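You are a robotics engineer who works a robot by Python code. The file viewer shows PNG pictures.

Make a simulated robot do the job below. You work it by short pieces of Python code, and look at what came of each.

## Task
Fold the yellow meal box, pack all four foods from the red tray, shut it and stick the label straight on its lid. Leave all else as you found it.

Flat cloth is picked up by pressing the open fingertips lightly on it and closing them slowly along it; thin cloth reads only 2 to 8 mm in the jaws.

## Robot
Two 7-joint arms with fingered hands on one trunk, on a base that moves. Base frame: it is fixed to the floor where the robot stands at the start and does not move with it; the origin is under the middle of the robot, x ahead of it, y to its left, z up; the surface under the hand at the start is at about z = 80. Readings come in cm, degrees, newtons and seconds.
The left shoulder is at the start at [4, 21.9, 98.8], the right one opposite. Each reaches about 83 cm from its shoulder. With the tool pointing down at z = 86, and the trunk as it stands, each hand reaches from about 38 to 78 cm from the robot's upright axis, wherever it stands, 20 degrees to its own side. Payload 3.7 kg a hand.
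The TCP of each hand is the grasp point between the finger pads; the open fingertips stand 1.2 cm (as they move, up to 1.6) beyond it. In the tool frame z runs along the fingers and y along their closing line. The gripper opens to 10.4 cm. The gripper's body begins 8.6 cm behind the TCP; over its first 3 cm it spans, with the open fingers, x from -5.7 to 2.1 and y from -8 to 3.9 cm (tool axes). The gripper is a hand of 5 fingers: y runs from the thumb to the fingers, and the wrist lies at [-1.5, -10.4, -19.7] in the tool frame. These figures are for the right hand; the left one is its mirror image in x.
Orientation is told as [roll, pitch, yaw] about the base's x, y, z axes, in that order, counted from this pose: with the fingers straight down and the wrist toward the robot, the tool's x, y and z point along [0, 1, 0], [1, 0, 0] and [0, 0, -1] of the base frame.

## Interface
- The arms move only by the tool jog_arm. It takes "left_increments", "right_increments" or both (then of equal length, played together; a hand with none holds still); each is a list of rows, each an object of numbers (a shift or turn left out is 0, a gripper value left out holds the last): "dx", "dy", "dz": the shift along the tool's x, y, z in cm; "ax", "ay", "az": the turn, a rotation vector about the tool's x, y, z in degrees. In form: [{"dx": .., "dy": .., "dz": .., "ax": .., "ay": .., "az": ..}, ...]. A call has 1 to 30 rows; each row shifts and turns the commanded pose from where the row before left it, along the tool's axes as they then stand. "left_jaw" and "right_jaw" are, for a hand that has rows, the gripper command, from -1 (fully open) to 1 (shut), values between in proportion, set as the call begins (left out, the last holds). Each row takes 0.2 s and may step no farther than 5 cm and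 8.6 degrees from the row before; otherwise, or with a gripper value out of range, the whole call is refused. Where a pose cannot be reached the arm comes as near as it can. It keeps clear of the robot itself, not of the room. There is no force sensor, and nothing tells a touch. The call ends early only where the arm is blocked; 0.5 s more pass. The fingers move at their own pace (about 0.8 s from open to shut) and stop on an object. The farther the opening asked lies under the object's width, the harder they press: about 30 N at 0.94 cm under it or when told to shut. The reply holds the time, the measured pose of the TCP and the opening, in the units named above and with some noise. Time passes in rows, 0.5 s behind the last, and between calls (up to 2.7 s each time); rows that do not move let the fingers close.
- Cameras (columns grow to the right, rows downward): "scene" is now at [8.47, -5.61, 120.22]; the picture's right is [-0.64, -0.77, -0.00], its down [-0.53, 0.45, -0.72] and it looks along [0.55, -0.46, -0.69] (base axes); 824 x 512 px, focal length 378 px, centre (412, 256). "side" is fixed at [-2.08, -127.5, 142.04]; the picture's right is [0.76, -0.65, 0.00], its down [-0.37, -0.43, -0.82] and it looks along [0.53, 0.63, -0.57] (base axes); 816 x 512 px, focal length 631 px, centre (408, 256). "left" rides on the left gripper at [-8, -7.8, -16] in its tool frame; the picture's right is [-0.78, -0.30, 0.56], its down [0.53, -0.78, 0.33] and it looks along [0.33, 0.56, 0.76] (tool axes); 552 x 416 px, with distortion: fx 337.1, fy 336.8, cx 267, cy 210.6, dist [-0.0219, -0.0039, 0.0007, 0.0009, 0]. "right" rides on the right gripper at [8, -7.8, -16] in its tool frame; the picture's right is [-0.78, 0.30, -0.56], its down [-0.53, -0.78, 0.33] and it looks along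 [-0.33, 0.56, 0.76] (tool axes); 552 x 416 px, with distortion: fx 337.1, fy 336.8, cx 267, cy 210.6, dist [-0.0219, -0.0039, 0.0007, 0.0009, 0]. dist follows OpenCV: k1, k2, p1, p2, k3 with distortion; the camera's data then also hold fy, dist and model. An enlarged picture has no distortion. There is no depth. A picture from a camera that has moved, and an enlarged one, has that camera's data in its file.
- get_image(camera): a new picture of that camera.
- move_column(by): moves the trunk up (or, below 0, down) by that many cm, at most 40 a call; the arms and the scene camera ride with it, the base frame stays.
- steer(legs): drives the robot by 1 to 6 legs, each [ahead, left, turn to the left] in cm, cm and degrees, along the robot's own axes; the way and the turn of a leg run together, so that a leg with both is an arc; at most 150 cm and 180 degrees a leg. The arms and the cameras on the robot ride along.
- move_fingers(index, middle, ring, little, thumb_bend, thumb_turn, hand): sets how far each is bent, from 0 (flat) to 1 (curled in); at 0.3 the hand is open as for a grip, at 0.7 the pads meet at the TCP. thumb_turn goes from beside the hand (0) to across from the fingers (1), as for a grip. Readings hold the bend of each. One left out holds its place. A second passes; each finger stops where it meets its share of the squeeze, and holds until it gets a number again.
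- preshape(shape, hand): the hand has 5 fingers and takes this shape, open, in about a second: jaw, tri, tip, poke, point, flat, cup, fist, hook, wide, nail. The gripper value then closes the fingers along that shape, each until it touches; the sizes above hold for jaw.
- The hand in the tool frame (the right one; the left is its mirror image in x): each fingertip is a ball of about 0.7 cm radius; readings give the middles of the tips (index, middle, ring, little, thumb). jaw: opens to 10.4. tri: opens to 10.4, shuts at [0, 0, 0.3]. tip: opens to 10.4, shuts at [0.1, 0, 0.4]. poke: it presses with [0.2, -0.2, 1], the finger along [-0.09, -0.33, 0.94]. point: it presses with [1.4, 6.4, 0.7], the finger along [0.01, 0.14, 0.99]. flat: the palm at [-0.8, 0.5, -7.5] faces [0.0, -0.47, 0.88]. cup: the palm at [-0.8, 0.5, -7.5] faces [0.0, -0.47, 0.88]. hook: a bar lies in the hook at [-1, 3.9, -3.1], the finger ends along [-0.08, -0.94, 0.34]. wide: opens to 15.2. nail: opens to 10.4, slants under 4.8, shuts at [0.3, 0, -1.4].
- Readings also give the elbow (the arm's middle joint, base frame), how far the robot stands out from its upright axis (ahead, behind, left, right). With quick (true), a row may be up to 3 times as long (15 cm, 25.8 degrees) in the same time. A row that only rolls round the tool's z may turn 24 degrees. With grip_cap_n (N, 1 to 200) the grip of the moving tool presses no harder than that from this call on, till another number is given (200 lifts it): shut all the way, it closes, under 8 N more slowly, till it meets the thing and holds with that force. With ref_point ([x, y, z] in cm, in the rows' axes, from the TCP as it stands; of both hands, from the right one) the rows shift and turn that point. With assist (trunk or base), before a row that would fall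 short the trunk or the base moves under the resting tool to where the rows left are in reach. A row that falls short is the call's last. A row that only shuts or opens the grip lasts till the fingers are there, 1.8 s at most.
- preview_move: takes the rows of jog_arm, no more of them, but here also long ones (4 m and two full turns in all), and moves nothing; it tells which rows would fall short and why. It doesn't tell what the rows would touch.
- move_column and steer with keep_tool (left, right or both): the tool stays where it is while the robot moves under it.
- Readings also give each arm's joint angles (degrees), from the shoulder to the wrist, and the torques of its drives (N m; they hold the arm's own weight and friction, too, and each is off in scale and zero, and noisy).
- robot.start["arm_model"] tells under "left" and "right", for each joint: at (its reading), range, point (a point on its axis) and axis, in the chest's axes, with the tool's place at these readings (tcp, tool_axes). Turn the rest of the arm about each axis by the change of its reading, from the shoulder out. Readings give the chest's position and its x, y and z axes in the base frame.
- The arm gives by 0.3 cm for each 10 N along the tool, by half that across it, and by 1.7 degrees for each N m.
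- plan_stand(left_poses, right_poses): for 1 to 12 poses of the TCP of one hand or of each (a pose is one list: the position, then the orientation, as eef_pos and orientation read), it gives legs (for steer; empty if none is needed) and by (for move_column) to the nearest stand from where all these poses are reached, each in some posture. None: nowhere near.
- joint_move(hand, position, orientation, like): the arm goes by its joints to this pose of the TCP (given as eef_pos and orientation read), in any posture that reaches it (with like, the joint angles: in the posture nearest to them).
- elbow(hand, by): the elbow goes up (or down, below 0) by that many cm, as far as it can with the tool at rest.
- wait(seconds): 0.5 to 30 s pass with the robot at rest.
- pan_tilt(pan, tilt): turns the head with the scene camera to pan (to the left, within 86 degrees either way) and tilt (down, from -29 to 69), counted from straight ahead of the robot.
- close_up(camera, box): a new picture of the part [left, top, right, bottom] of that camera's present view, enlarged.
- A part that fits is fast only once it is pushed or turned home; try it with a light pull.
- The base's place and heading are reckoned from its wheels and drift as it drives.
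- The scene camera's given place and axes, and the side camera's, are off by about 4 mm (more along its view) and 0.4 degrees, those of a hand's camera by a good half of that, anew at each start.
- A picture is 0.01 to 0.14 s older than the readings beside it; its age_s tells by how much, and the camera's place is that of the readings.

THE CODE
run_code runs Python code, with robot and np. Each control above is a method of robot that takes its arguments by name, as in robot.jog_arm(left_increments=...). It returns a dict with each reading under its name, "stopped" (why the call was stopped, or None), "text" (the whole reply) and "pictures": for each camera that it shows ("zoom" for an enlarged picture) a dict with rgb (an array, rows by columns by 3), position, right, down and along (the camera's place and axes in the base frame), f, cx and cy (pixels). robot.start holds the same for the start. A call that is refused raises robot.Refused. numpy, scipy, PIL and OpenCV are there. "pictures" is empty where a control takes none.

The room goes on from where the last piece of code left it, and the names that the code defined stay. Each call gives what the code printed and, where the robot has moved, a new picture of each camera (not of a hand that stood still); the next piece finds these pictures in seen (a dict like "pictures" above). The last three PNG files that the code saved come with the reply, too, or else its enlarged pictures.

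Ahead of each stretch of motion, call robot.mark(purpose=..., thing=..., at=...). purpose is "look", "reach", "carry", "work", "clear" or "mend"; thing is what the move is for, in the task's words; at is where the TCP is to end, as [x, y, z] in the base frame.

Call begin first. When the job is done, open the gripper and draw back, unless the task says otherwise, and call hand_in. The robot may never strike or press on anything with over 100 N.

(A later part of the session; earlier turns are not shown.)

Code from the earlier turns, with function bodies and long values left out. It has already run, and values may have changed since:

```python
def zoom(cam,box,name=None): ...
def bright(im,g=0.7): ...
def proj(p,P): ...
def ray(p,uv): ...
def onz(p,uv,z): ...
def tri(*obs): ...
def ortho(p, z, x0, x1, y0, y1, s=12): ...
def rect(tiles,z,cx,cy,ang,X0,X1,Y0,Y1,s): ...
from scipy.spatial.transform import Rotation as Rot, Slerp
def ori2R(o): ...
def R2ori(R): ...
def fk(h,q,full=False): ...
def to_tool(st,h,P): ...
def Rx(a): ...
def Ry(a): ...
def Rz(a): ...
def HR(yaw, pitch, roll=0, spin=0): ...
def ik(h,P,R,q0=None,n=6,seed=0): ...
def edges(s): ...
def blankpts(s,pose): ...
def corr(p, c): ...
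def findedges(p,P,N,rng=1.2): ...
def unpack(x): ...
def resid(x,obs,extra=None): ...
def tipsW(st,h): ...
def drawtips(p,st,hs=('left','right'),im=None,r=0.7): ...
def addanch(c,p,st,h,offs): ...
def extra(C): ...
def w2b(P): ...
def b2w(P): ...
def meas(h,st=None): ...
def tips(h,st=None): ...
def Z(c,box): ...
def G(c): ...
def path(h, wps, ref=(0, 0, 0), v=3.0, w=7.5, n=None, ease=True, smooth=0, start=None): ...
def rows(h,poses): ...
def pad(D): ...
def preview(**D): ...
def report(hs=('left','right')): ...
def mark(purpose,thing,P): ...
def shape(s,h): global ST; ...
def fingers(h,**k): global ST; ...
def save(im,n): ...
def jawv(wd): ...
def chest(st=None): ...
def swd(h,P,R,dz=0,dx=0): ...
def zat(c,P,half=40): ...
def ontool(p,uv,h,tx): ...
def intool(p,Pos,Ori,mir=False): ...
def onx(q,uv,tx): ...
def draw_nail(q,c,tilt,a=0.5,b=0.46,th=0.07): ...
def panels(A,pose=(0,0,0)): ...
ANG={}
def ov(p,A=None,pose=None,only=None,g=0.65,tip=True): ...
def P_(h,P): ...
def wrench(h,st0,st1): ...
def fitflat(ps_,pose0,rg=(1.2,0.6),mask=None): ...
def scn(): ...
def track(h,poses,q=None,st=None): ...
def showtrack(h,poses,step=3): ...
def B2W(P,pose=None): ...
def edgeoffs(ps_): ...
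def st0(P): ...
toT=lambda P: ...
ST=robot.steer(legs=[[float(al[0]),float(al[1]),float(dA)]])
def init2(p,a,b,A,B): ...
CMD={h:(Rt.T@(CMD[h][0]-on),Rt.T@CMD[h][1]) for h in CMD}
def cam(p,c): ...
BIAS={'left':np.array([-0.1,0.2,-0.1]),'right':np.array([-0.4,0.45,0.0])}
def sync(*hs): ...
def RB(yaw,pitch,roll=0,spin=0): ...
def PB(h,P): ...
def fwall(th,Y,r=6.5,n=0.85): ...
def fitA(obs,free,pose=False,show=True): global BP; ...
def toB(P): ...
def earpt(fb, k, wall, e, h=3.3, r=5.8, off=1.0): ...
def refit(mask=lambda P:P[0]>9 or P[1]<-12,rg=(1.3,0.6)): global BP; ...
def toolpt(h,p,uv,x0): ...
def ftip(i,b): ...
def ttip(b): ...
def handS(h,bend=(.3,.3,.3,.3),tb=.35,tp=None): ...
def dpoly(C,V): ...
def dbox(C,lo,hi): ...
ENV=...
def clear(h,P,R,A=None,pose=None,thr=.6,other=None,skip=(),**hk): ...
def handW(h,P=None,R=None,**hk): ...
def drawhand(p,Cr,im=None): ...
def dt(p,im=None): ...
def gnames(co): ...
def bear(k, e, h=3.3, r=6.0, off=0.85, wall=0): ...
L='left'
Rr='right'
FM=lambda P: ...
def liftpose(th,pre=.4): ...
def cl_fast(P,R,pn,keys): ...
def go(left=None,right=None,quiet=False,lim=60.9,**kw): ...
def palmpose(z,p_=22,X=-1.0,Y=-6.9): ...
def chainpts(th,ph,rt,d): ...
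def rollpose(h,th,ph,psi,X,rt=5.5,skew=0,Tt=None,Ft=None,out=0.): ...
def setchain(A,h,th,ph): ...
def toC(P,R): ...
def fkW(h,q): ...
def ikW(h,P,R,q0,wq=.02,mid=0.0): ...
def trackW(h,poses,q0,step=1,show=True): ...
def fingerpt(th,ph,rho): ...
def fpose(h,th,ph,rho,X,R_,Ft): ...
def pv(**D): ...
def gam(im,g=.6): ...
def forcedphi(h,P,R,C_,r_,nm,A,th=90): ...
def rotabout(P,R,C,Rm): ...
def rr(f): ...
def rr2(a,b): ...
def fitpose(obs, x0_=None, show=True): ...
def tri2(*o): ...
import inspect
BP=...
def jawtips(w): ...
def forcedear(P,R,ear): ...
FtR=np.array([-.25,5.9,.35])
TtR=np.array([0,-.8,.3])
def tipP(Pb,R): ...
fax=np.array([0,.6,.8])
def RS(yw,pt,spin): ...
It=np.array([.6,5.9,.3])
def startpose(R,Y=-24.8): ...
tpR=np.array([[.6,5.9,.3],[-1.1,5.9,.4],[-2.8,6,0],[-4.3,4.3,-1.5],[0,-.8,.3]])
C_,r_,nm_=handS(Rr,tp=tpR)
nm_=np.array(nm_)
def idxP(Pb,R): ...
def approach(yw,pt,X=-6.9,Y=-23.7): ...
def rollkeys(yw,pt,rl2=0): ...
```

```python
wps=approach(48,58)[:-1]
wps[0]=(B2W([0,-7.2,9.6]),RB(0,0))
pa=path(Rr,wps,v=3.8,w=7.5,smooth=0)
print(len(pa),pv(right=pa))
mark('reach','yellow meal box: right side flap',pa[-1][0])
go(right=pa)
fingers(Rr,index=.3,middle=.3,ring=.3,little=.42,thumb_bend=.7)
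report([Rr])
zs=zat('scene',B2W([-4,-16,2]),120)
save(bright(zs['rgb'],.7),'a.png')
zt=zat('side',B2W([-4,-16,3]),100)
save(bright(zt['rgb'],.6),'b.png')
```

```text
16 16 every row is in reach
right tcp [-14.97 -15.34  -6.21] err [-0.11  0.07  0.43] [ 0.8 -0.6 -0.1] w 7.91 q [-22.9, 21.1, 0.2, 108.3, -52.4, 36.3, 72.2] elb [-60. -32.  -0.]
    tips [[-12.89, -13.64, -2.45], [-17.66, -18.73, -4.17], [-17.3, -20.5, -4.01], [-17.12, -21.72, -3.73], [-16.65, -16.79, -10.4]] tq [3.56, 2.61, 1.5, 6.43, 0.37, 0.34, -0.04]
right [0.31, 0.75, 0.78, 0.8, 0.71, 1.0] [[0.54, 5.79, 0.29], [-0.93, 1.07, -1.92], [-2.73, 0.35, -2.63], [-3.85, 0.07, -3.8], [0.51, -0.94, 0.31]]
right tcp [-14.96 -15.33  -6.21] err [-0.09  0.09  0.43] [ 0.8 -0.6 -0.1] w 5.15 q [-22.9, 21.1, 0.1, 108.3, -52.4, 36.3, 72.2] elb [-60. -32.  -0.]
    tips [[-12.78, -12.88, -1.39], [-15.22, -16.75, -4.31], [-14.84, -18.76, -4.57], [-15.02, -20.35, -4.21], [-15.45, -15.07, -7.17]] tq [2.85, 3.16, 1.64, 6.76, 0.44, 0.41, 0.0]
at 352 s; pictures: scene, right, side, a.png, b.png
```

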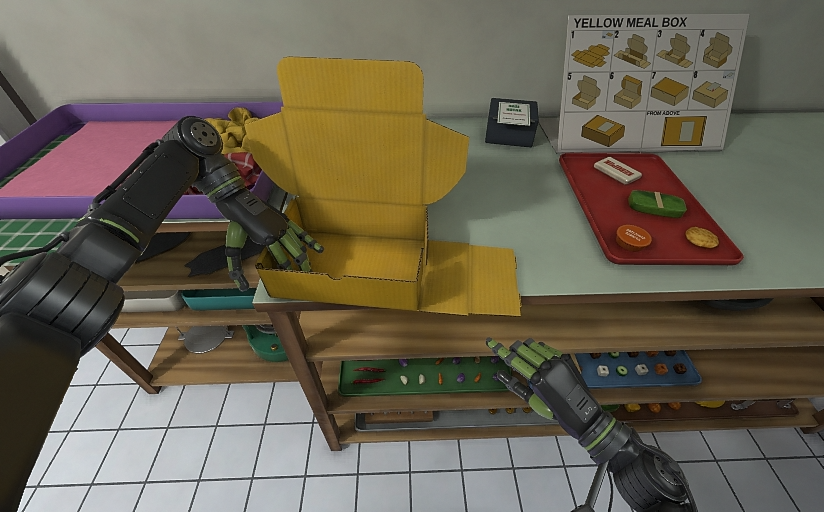

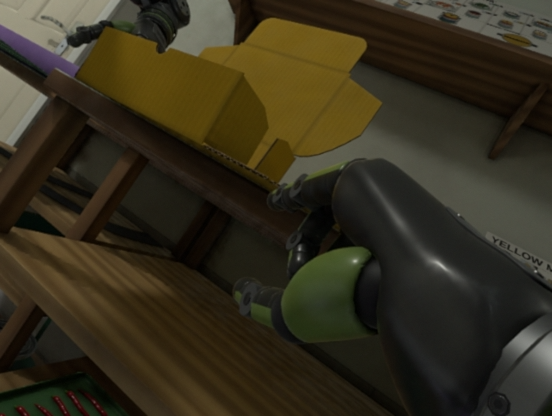

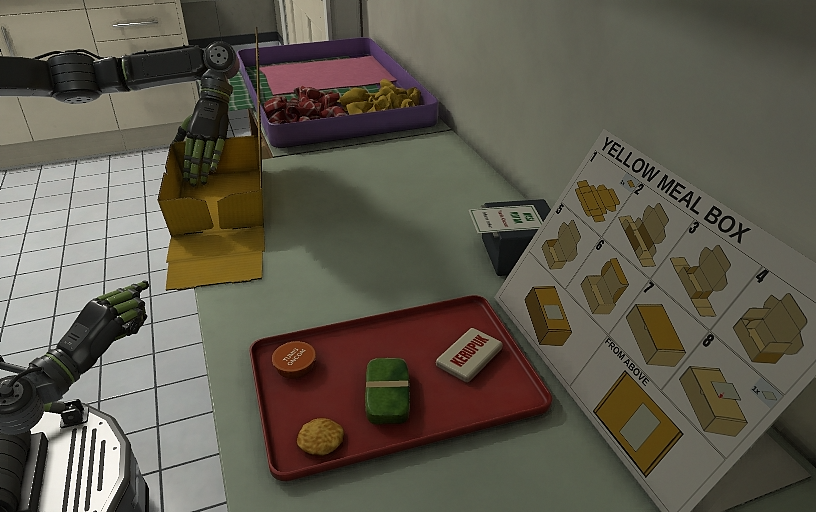

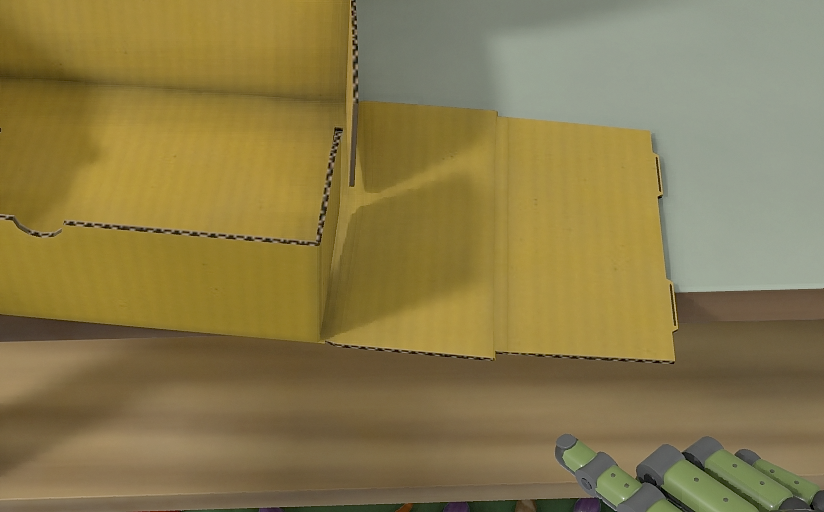

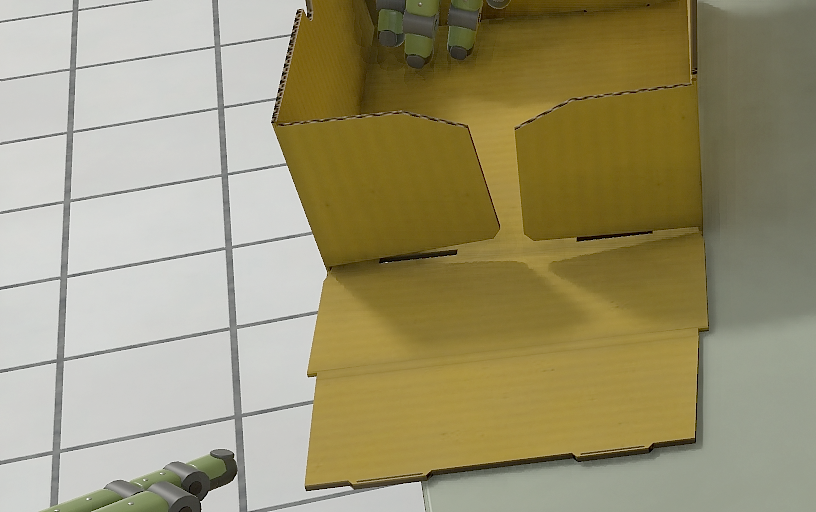

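```python
BP=fitpose([(zs,(326,342),[-8.33,-12.35,0.2]),(zs,(494,359),[-8.33,-20.2,0.1]),(zs,(497,110),[8.33,-20.2,0.28]),(zs,(674,362),[-7.62,-28.47,0.15]),(zt,(306,487),[-7.62,-28.47,0.2]),(zt,(696,440),[7.62,-28.47,0.2])])
Rb=RB(0,0)@HR(0,0).T
fitA([(zs,(320,242),'f',1,0),(zt,(274,124),'f',1,0)],['f'])
fitA([(zs,(338,130),'fr',3,0),(zt,(467,126),'fr',3,0),(zt,(404,112),'fr',4,0)],['fr'])
fitA([(zs,(352,186),'br',2,0),(zt,(516,129),'br',3,0),(zt,(570,101),'br',4,0)],['br'])
save(ov(zs,tip=False),'a.png'); save(ov(zt,tip=False),'b.png')
BIAS[Rr]=np.array([-0.1,0.1,0.43])
K=rollkeys(48,58)
pi_=[idxP([-6.9,-23.7,-1.8],RB(48,58))]
pb=path(Rr,pi_+K,v=2,w=6)
showtrack(Rr,pb,step=2)
print(pv(right=pb))
```

```text
pose [ 2.38  9.03 -8.52] res cm [-0.1   0.03 -0.03  0.04  0.02 -0.03  0.04  0.08  0.01  0.06  0.11  0.03]
{'f': 83.7} [ 2.38  9.03 -8.52] res 0.09
{'fr': 87.7} [ 2.38  9.03 -8.52] res 0.19
{'br': 83.2} [ 2.38  9.03 -8.52] res 0.21
0 [-21.  22.  -1. 107. -53.  36.  74.] elb [-59. -33.  -0.] wr [-30. -31.  -5.] e 0.0 swd 39.7
2 [-13.  23.  -3. 101. -53.  35.  76.] elb [-55. -33.  -1.] wr [-26. -31.  -5.] e 0.0 swd 41.8
4 [-13.  28.  -5. 108. -55.  29.  84.] elb [-55. -36.   0.] wr [-26. -31.  -1.] e 0.0 swd 39.0
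6 [-10.  34.  -9. 113. -58.  21.  92.] elb [-53. -38.   1.] wr [-25. -30.   2.] e 0.0 swd 36.9
8 [ -2.  41. -18. 117. -62.  10. 102.] elb [-50. -41.   3.] wr [-24. -28.   5.] e 0.0 swd 35.3
10 [ 18.  53. -43. 119. -62.  -6. 112.] elb [-44. -46.   9.] wr [-22. -26.   8.] e 0.0 swd 34.5
12 [ 41.  56. -66. 119. -46. -14. 105.] elb [-38. -46.  14.] wr [-20. -23.  11.] e 0.0 swd 34.5
14 [ 65.  55. -87. 115. -27.  -9.  98.] elb [-33. -46.  19.] wr [-17. -22.  14.] e 0.0 swd 36.3
16 [  85.   49. -105.  108.  -17.    0.   98.] elb [-29. -44.  25.] wr [-13. -21.  17.] e 0.0 swd 39.3
18 [  96.   42. -116.   99.  -16.   12.  102.] elb [-26. -41.  30.] wr [ -9. -21.  19.] e 0.0 swd 42.7
20 [ 105.   33. -125.   92.  -16.   22.  107.] elb [-24. -38.  34.] wr [ -6. -19.  21.] e 0.0 swd 45.2
22 [ 110.   24. -131.   85.  -18.   30.  112.] elb [-22. -33.  36.] wr [ -3. -16.  23.] e 0.0 swd 47.6
23 [ 110.   22. -133.   84.  -18.   32.  113.] elb [-22. -32.  37.] wr [ -3. -15.  23.] e 0.0 swd 48.2
24 every row is in reach
at 352 s; pictures: scene, side, a.png, b.png
```

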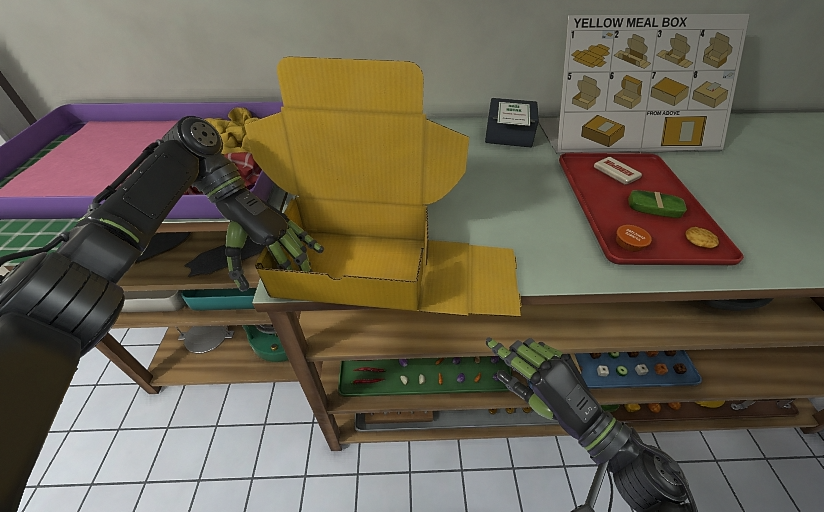

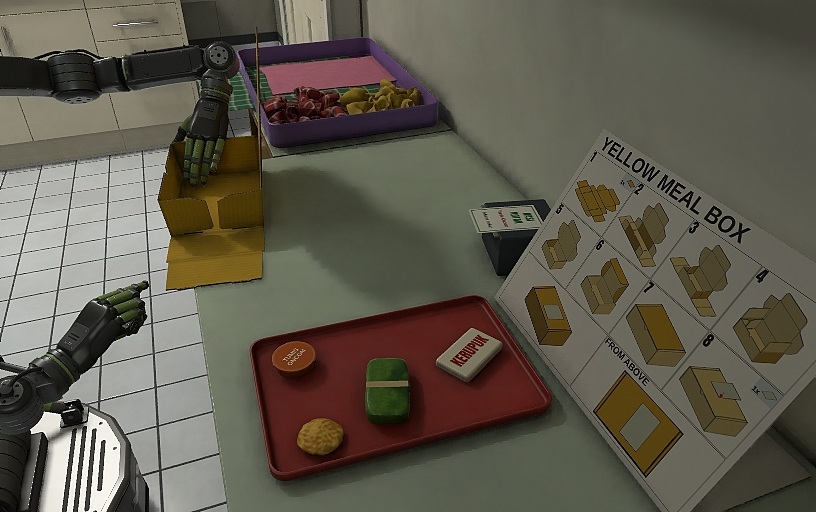

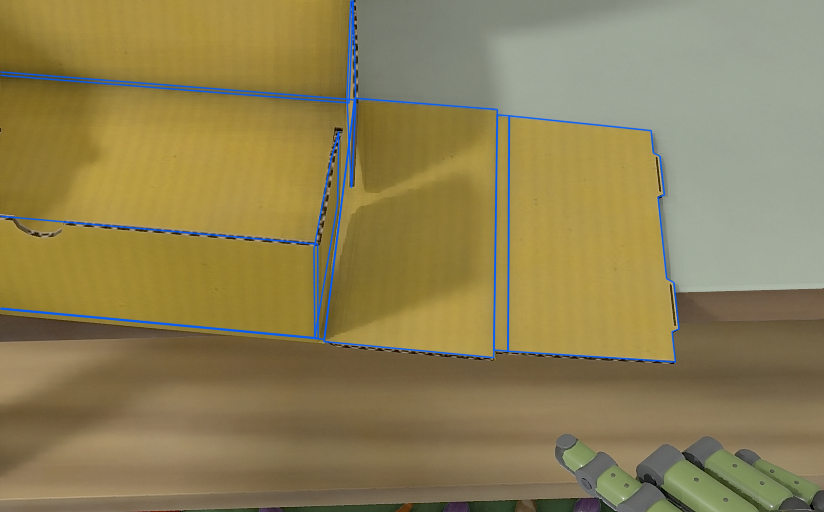

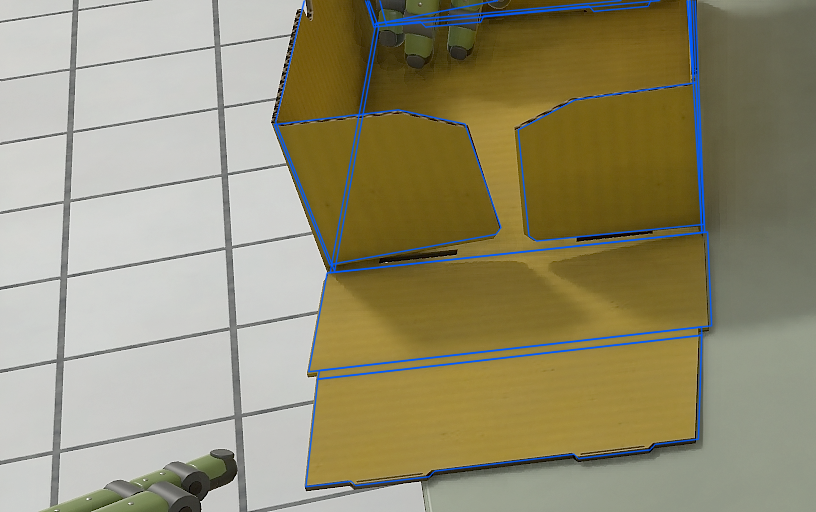

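```python
def Bi(p): return (p[0]-BIAS[Rr],p[1])
p0=path(Rr,[Bi(idxP([-7.0,-23.7,-1.8],RB(48,58)))],n=5)
mark('reach','yellow meal box: right side flap',p0[-1][0])
go(right=p0)
print(ST['right_bend'],ST['right_fingertips'],[toB(t).round(1).tolist() for t in tips(Rr)])
zs=zat('scene',B2W([-6,-22,0]),70)
save(dt(zs,im=bright(zs['rgb'],.7)),'a.png')
```

```text
right tcp [-10.19 -15.99  -6.66] err [-0.01  0.09  0.41] [ 0.9 -0.7  0.3] w 5.25 q [-13.3, 22.4, -2.7, 100.4, -52.1, 36.5, 73.8] elb [-56. -33.  -1.]
    tips [[-8.01, -13.39, -1.79], [-7.43, -15.2, -2.56], [-7.19, -16.97, -3.13], [-8.6, -19.57, -4.48], [-10.69, -15.73, -7.62]] tq [7.23, 4.01, 1.76, 6.96, 0.44, 0.17, 0.08]
[0.3, 0.39, 0.47, 0.71, 0.71, 1.0] [[0.62, 5.89, 0.36], [-1.14, 4.87, 0.15], [-2.66, 3.9, -0.38], [-3.76, 1.33, -2.04], [0.51, -0.94, 0.31]] [[-7.0, -23.7, -1.8], [-6.1, -25.4, -2.6], [-5.6, -27.1, -3.1], [-6.6, -29.9, -4.5], [-9.3, -26.4, -7.6]]
at 353 s; pictures: scene, right, side, a.png
```

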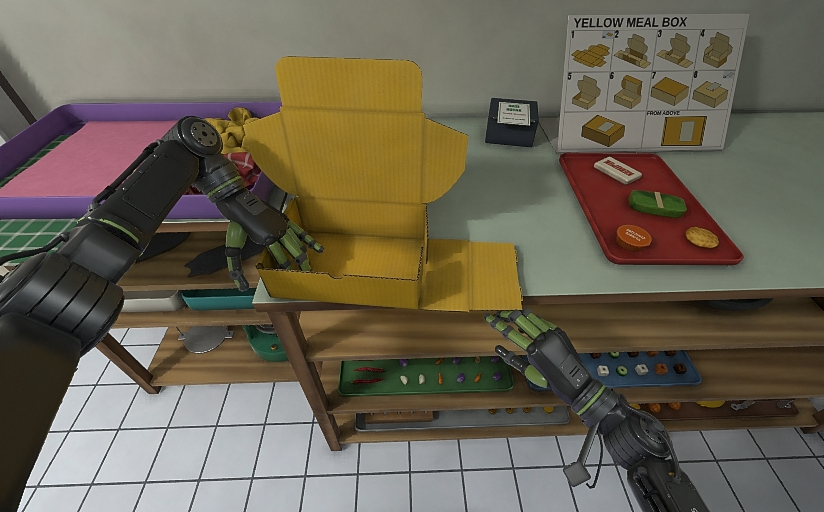

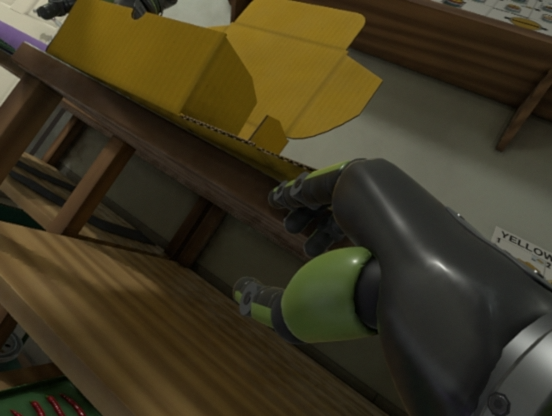

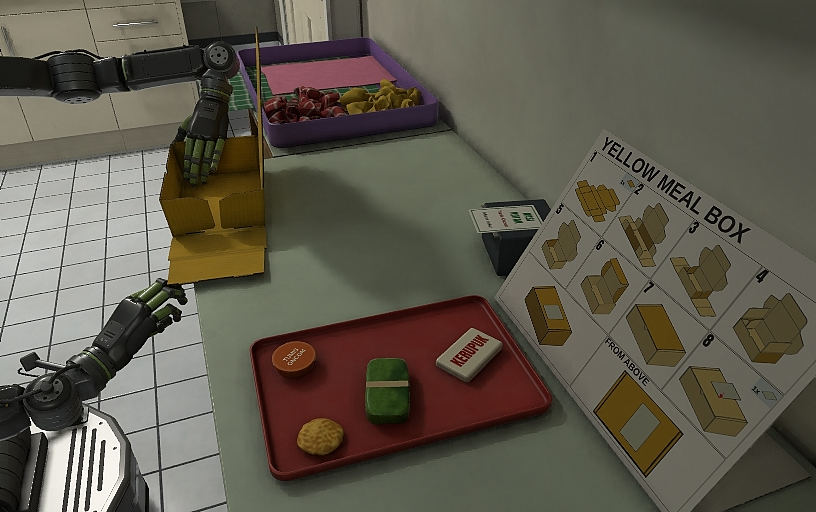

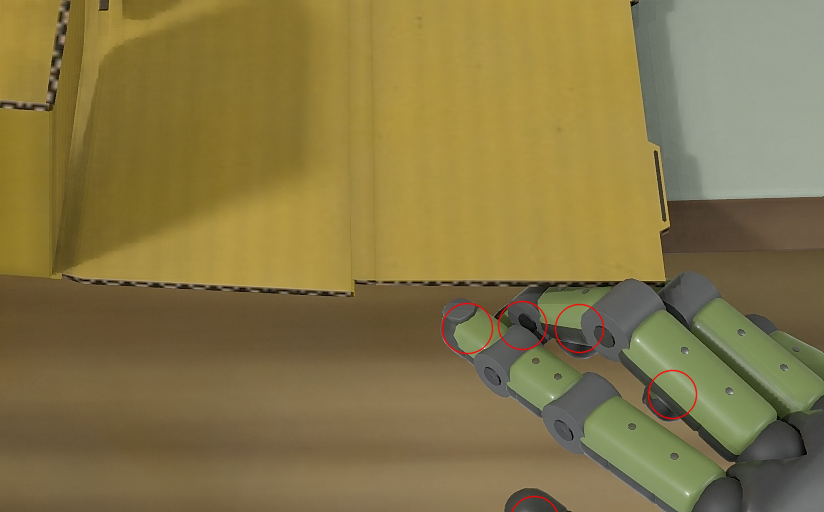

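```python
ST=robot.wait(seconds=0.8)
print(ST['right_bend'],ST['right_fingertips'],[toB(t).round(1).tolist() for t in tips(Rr)])
zs=zat('scene',B2W([-4,-16,2]),120)
save(dt(zs,im=bright(zs['rgb'],.7)),'a.png')
zt=zat('side',B2W([-4,-16,3]),100)
save(bright(zt['rgb'],.6),'b.png')
```

```text
[0.3, 0.28, 0.36, 0.61, 0.71, 1.0] [[0.62, 5.89, 0.36], [-1.1, 6.32, 0.42], [-2.72, 5.11, -0.03], [-3.9, 2.18, -1.44], [0.51, -0.94, 0.31]] [[-6.7, -23.7, -1.8], [-5.3, -24.6, -1.4], [-4.7, -26.4, -2.2], [-5.7, -29.3, -4.0], [-9.0, -26.4, -7.6]]
at 354 s; pictures: scene, side, a.png, b.png
```

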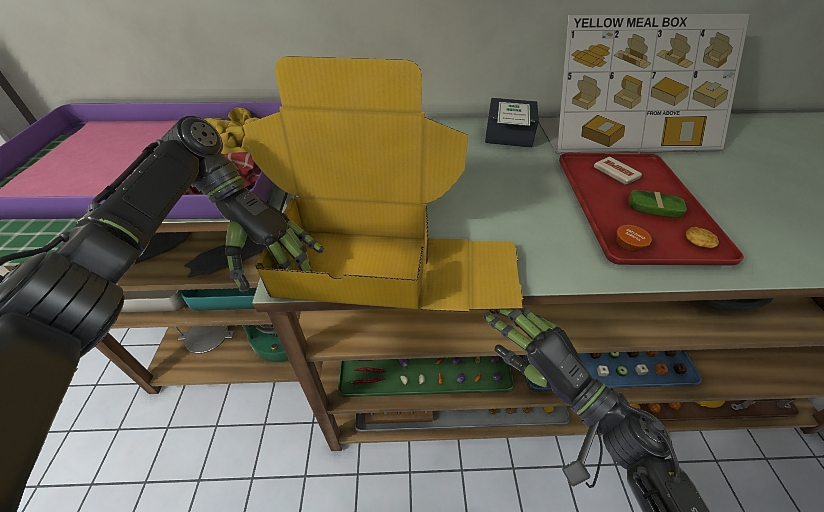

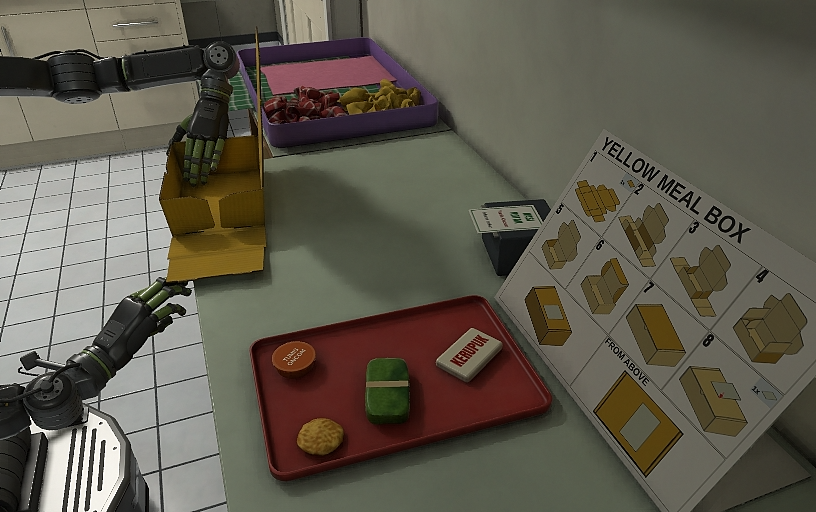

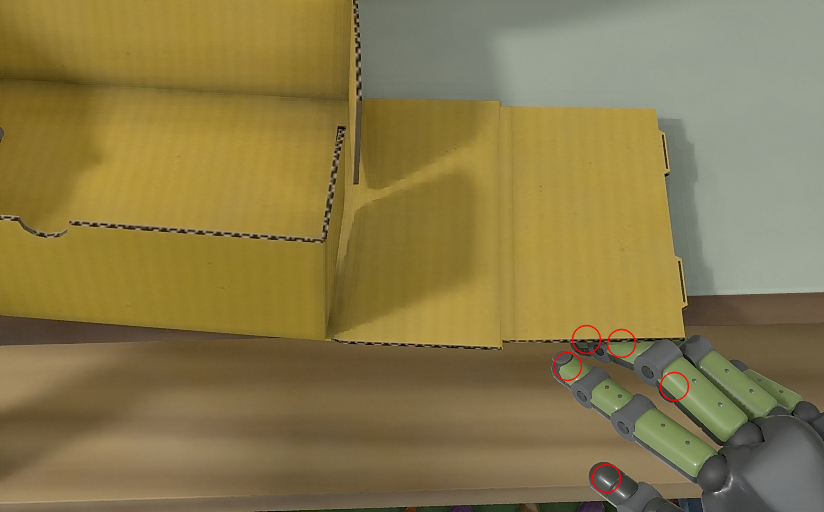

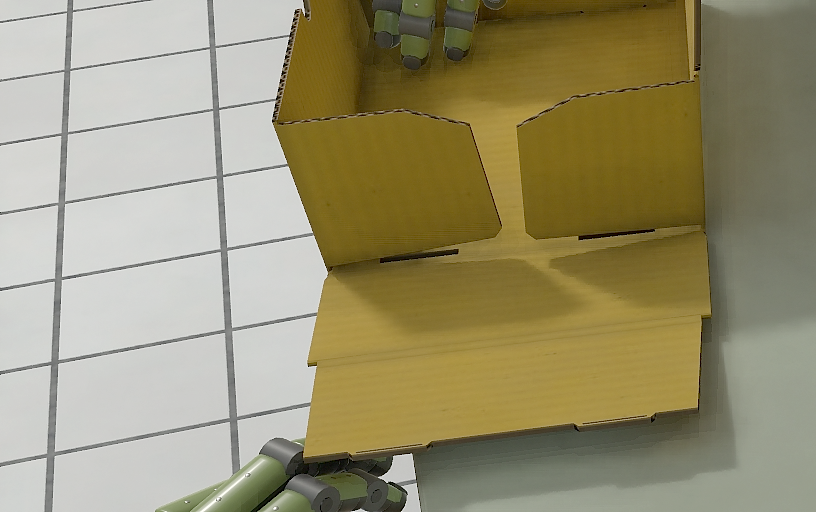

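```python
BP=fitpose([(zs,(331,341),[-8.33,-12.35,0.2]),(zs,(364,98),[8.33,-12.35,0.28]),(zt,(329,270),[-8.33,-12.35,0.2]),(zt,(705,231),[8.33,-12.35,0.28])],show=True)
BP=np.array([2.45,8.9,-8.0]) if abs(BP[2]+8)>1 else BP
Rb=RB(0,0)@HR(0,0).T
R1=RB(48,58)
k1=[Bi(fpose(Rr,8,5,3.0,-7.0,R1,It)),Bi(fpose(Rr,22,14,3.1,-6.6,R1,It))]
p1=path(Rr,k1,v=1.5)
print(len(p1),pv(right=p1))
mark('work','yellow meal box: right side wall',p1[-1][0])
go(right=p1)
print(ST['right_bend'],ST['right_fingertips'],[toB(t).round(1).tolist() for t in tips(Rr)])
zs=zat('scene',B2W([-4,-16,4]),120)
save(dt(zs,im=bright(zs['rgb'],.7)),'a.png')
zt=zat('side',B2W([-4,-16,5]),100)
save(bright(zt['rgb'],.6),'b.png')
```

```text
pose [ 2.73  8.9  -9.2 ] res cm [-0.17  0.07 -0.12  0.08 -0.03  0.28  0.22  0.2 ]
6 6 every row is in reach
right tcp [ -9.23 -15.84  -0.28] err [0.19 0.05 0.46] [ 0.8 -0.7  0.2] w 5.25 q [-11.5, 30.7, -5.3, 110.5, -55.3, 27.2, 86.6] elb [-54. -37.   1.]
    tips [[-7.08, -13.23, 4.59], [-5.83, -14.95, 4.58], [-5.06, -15.99, 4.88], [-5.62, -18.28, 4.13], [-9.73, -15.59, -1.24]] tq [8.26, 3.98, 2.9, 6.57, 0.52, 0.19, -0.04]
[0.3, 0.31, 0.3, 0.43, 0.72, 0.99] [[0.62, 5.89, 0.36], [-1.5, 5.81, 0.23], [-2.79, 6.02, 0.0], [-4.18, 4.4, -1.25], [0.51, -0.94, 0.31]] [[-6.4, -23.2, 4.6], [-4.9, -24.8, 4.6], [-4.0, -25.7, 4.9], [-4.2, -28.0, 4.1], [-8.7, -25.9, -1.2]]
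at 356 s; pictures: scene, right, side, a.png, b.png
```

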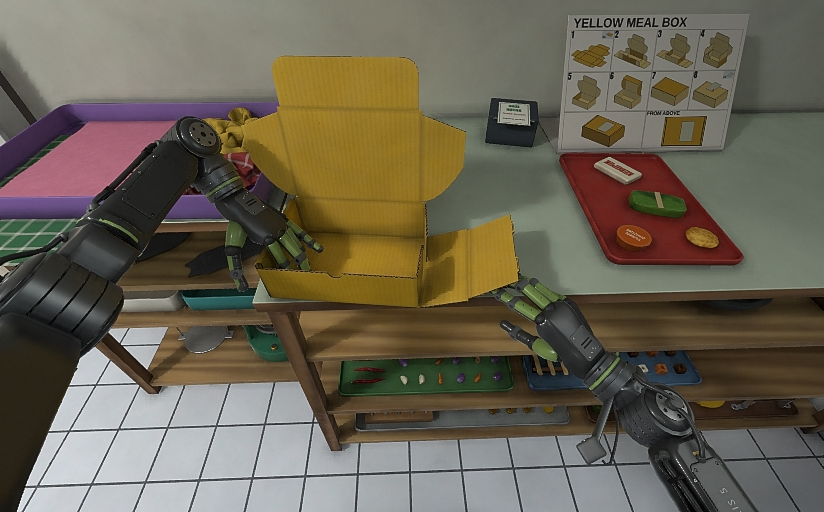

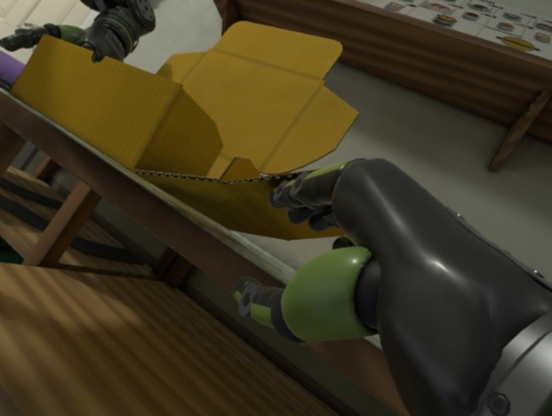

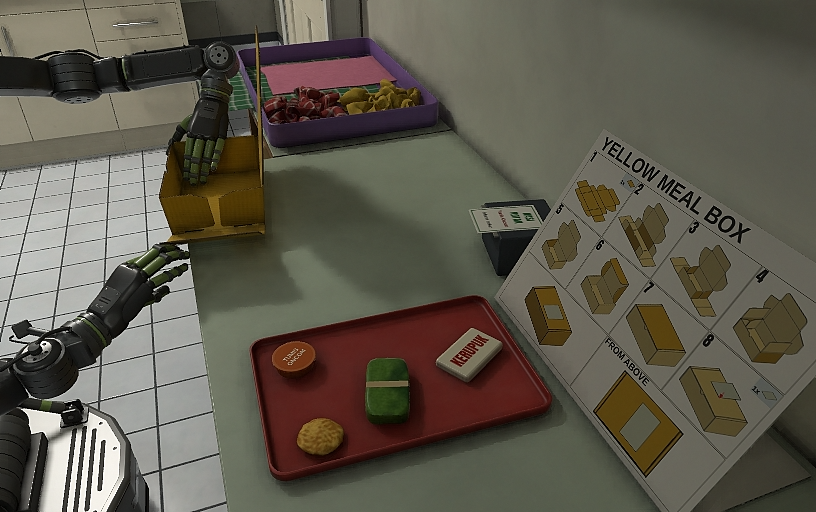

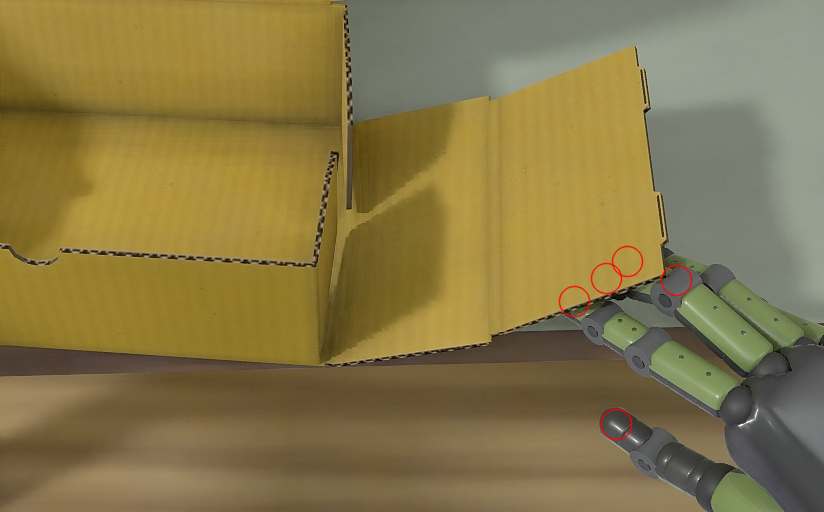

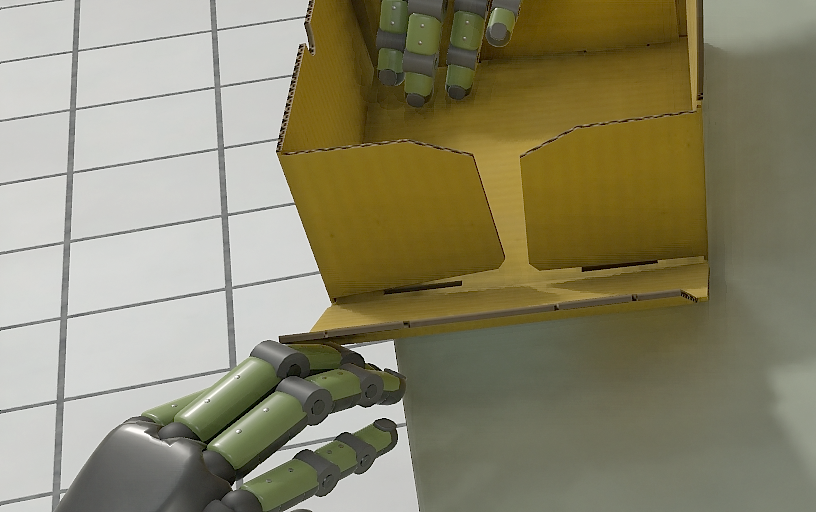

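```python
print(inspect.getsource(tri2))
print('fr top',tri2(zs,(316,264),zt,(278,152)) if True else '')
print('base fr',tri2(zs,(325,364),zt,(331,299)))
print('br top',tri2(zs,(346,6),zt,(701,107)))
print('inner front corner',tri2(zs,(665,273),zt,(280,340)))
report([L])
zl=zat('scene',B2W([-6,10,3]),80); save(ov(zl,tip=False),'a.png'); save(ov(zs,tip=False,only=['base','f','b','fr','br']),'b.png')
```

```text
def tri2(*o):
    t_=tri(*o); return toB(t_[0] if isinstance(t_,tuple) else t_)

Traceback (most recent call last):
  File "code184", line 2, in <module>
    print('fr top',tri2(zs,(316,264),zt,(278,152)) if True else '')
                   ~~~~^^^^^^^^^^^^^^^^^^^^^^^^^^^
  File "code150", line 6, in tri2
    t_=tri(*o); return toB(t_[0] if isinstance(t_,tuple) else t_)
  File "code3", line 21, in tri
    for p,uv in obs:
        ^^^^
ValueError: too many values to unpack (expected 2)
at 356 s; pictures: none, as the robot has not moved
```

```python
print('fr top',tri2((zs,(316,264)),(zt,(278,152))))
print('base fr',tri2((zs,(325,364)),(zt,(331,299))))
print('br top',tri2((zs,(346,6)),(zt,(701,107))))
print('inner front corner',tri2((zs,(665,273)),(zt,(280,340))))
report([L])
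zl=zat('scene',B2W([-6,10,3]),80); save(ov(zl,tip=False),'a.png'); save(ov(zs,tip=False,only=['base','f','b','fr','br']),'b.png')
```

```text
fr top [ -8.85 -11.92   8.45]
base fr [ -8.25 -12.29   1.02]
br top [  8.91 -11.73   8.41]
inner front corner [ -7.41 -26.52   7.99]
left tcp [-0.55 24.08  1.68] err [-0.1  -0.37  0.91] [-1.4  0.5  2. ] w 6.36 q [71.2, 26.2, -52.7, 40.4, 93.0, -110.7, -86.7] elb [-20.  35.  20.]
    tips [[-3.18, 18.14, 1.71], [-1.97, 16.41, 1.13], [0.01, 17.24, 0.82], [2.24, 14.51, 4.48], [-5.52, 24.96, 4.71]] tq [7.15, 1.02, -0.43, 0.37, -1.48, -0.18, 0.48]
at 356 s; pictures: a.png, b.png
```

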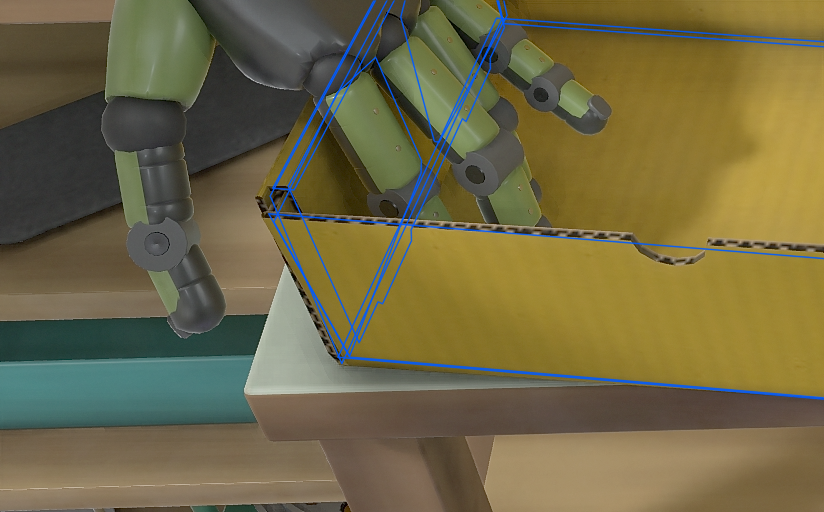

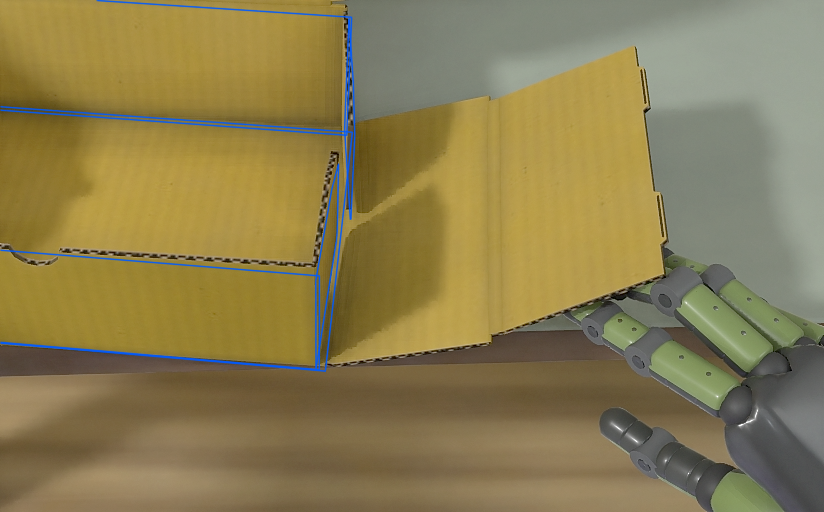

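```python
BP=np.array([2.55,8.95,-8.0]); Rb=RB(0,0)@HR(0,0).T
BIAS[Rr]=np.array([0.1,0.05,0.45])
k2=[Bi(fpose(Rr,34,24,3.2,-6.4,RB(48,58),It)),Bi(fpose(Rr,46,33,3.3,-6.0,RB(48,58),It)),Bi(fpose(Rr,58,43,3.5,-5.5,RB(49,57),It)),Bi(fpose(Rr,70,53,3.7,-5.0,RB(52,53),It))]
p2=path(Rr,k2,v=1.8,w=5)
P,R=CMD[L]; pl_=path(L,[(P+np.array([-.1,-.6,-.15]),R)],n=2,ease=False)
print(len(p2),pv(right=p2)); showtrack(Rr,p2)
mark('work','yellow meal box: right side wall',p2[-1][0])
go(right=p2,left=pl_)
print(ST['right_bend'],ST['right_fingertips'],[toB(t).round(1).tolist() for t in tips(Rr)])
zs=zat('scene',B2W([-4,-12,7]),120)
save(dt(zs,im=bright(zs['rgb'],.7)),'a.png')
zt=zat('side',B2W([-2,-12,7]),100)
save(bright(zt['rgb'],.6),'b.png')
```

```text
8 8 every row is in reach
0 [-11.  33.  -7. 112. -57.  24.  89.] elb [-54. -38.   1.] wr [-25. -31.   2.] e 0.0 swd 37.4
3 [ -3.  42. -19. 119. -62.   9. 102.] elb [-50. -42.   4.] wr [-25. -28.   6.] e 0.0 swd 34.6
6 [ 30.  56. -57. 121. -53. -11. 108.] elb [-41. -47.  12.] wr [-22. -24.  10.] e 0.0 swd 33.7
7 [ 36.  57. -63. 121. -48. -13. 105.] elb [-39. -47.  13.] wr [-22. -23.  10.] e 0.0 swd 33.7
left tcp [-0.79 23.31  1.58] err [-0.24 -0.54  0.96] [-1.3  1.4  1.5] w 6.33 q [70.7, 25.6, -52.7, 41.0, 93.1, -110.8, -85.7] elb [-20.  34.  19.]
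    tips [[-3.47, 17.39, 1.64], [-2.28, 15.65, 1.04], [-0.38, 16.37, 1.03], [1.96, 13.71, 4.32], [-5.75, 24.2, 4.68]] tq [8.16, 1.84, 0.09, 0.77, -1.42, 0.36, 0.59]
right tcp [-6.8  -7.    7.23] err [-0.09 -0.    0.48] [ 0.9 -0.8 -0.2] w 5.67 q [33.5, 55.7, -59.7, 121.5, -46.2, -12.6, 101.8] elb [-39. -46.  12.]
    tips [[-4.65, -3.82, 12.2], [-3.32, -5.16, 11.77], [-2.33, -6.58, 12.11], [-2.78, -8.94, 11.53], [-7.37, -6.84, 6.29]] tq [13.61, 4.58, 4.83, 4.7, -0.56, -0.04, 0.02]
[0.28, 0.3, 0.3, 0.43, 0.72, 0.99] [[0.81, 6.23, 0.14], [-1.08, 5.9, 0.41], [-2.79, 6.02, 0.0], [-4.18, 4.4, -1.25], [0.51, -0.94, 0.31]] [[-5.4, -13.6, 12.2], [-3.9, -14.8, 11.8], [-2.7, -16.1, 12.1], [-2.8, -18.5, 11.5], [-7.6, -17.0, 6.3]]
at 359 s; pictures: scene, right, left, side, a.png, b.png
```

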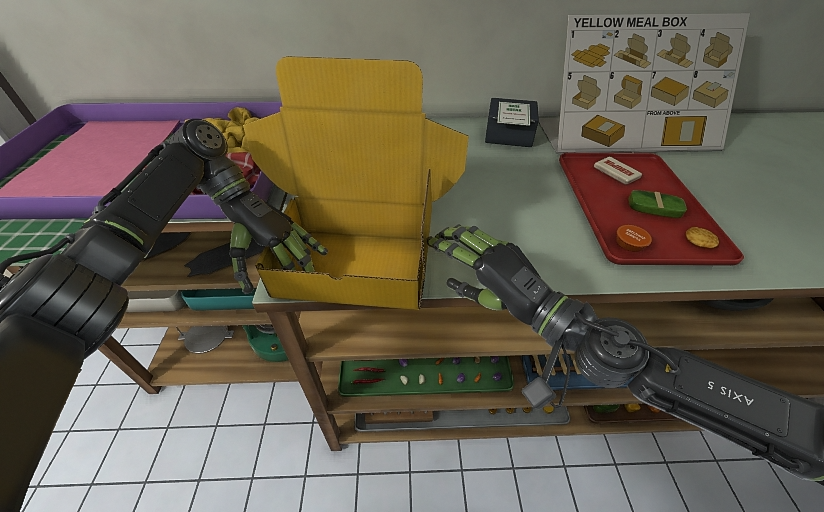

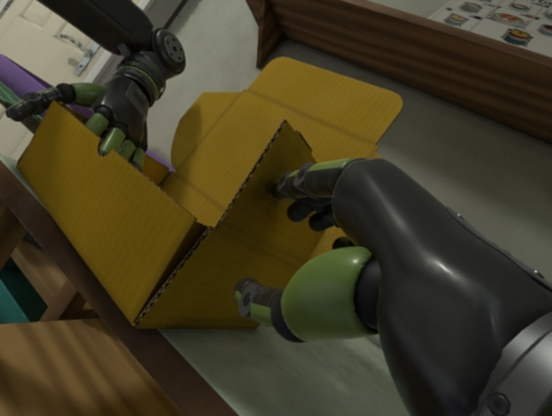

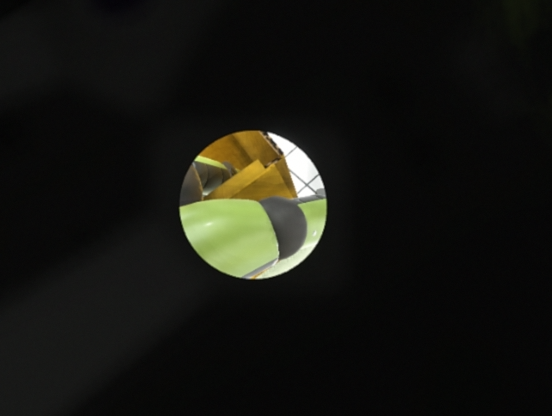

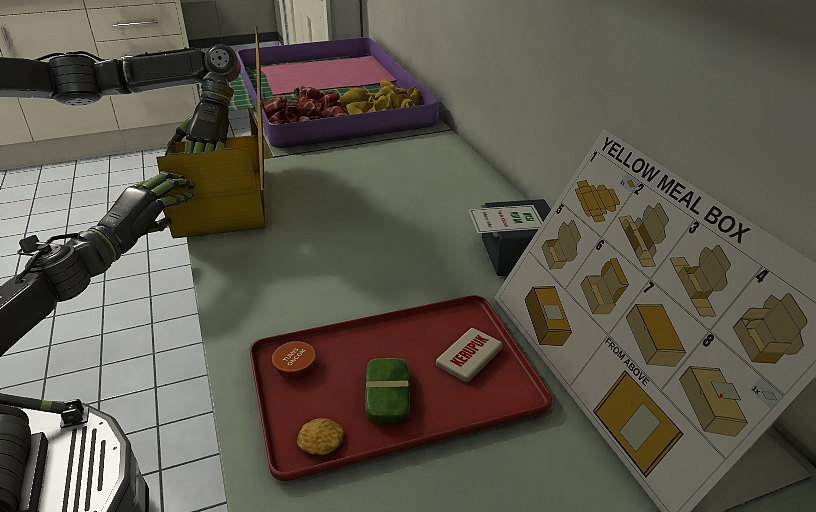

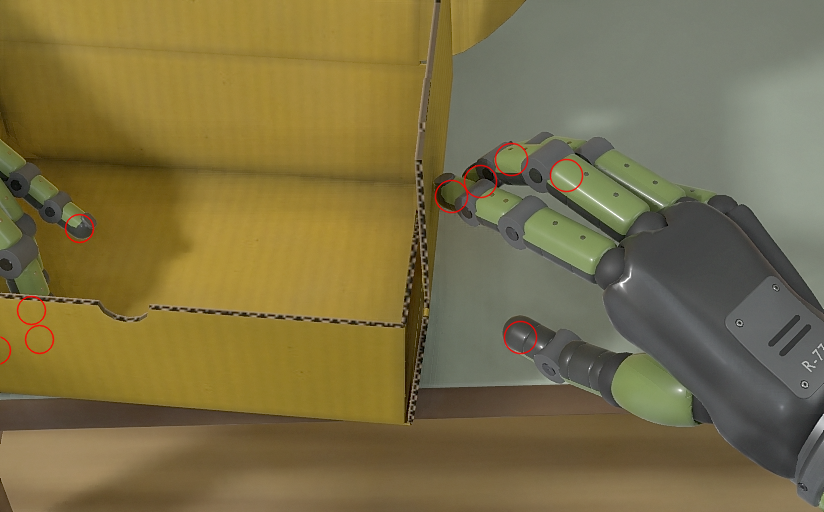

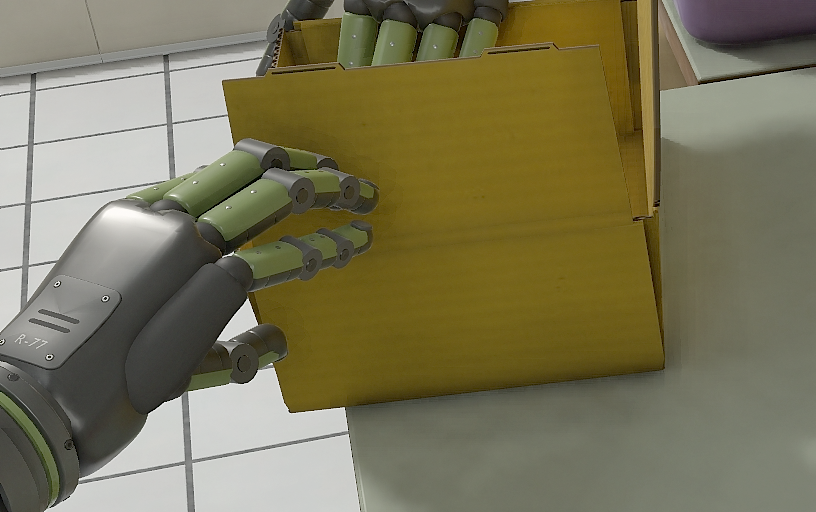

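```python
print('fr top',tri2((zs,(404,325)),(zs,(404,325))) if False else '')
BP=fitpose([(zs,(410,422),[-8.33,-12.35,0.14]),(zt,(289,411),[-8.33,-12.45,0.05]),(zt,(664,369),[8.33,-12.45,0.05]),(G('scene'),(273,297),[-8.33,12.35,0.1])])
Rb=RB(0,0)@HR(0,0).T
ANG.update({'sr':78,'or':10,'ir':10})
fitA([(zs,(427,318),'sr',3,.14),(zt,(643,220),'sr',2,.28),(zs,(421,212),'ir',11,.14),(zt,(222,81),'ir',11,.28),(zt,(598,46),'ir',2,.28)],['sr','ir'])
save(ov(zs,only=['base','f','b','sr','or','ir']),'a.png'); save(ov(zt,only=['base','f','b','sr','or','ir']),'b.png')
print([toB(t).round(1).tolist() for t in tips(Rr)])
```

```text
fr top 
pose [ 2.58  8.76 -8.35] res cm [ 0.1   0.2  -0.    0.19  0.27  0.2  -0.32 -0.06]
{'sr': 86.7, 'ir': -3.6} [ 2.58  8.76 -8.35] res 2.02
[[-5.3, -13.5, 12.2], [-3.8, -14.6, 11.8], [-2.6, -15.9, 12.1], [-2.7, -18.3, 11.5], [-7.6, -16.9, 6.3]]
at 359 s; pictures: a.png, b.png
```

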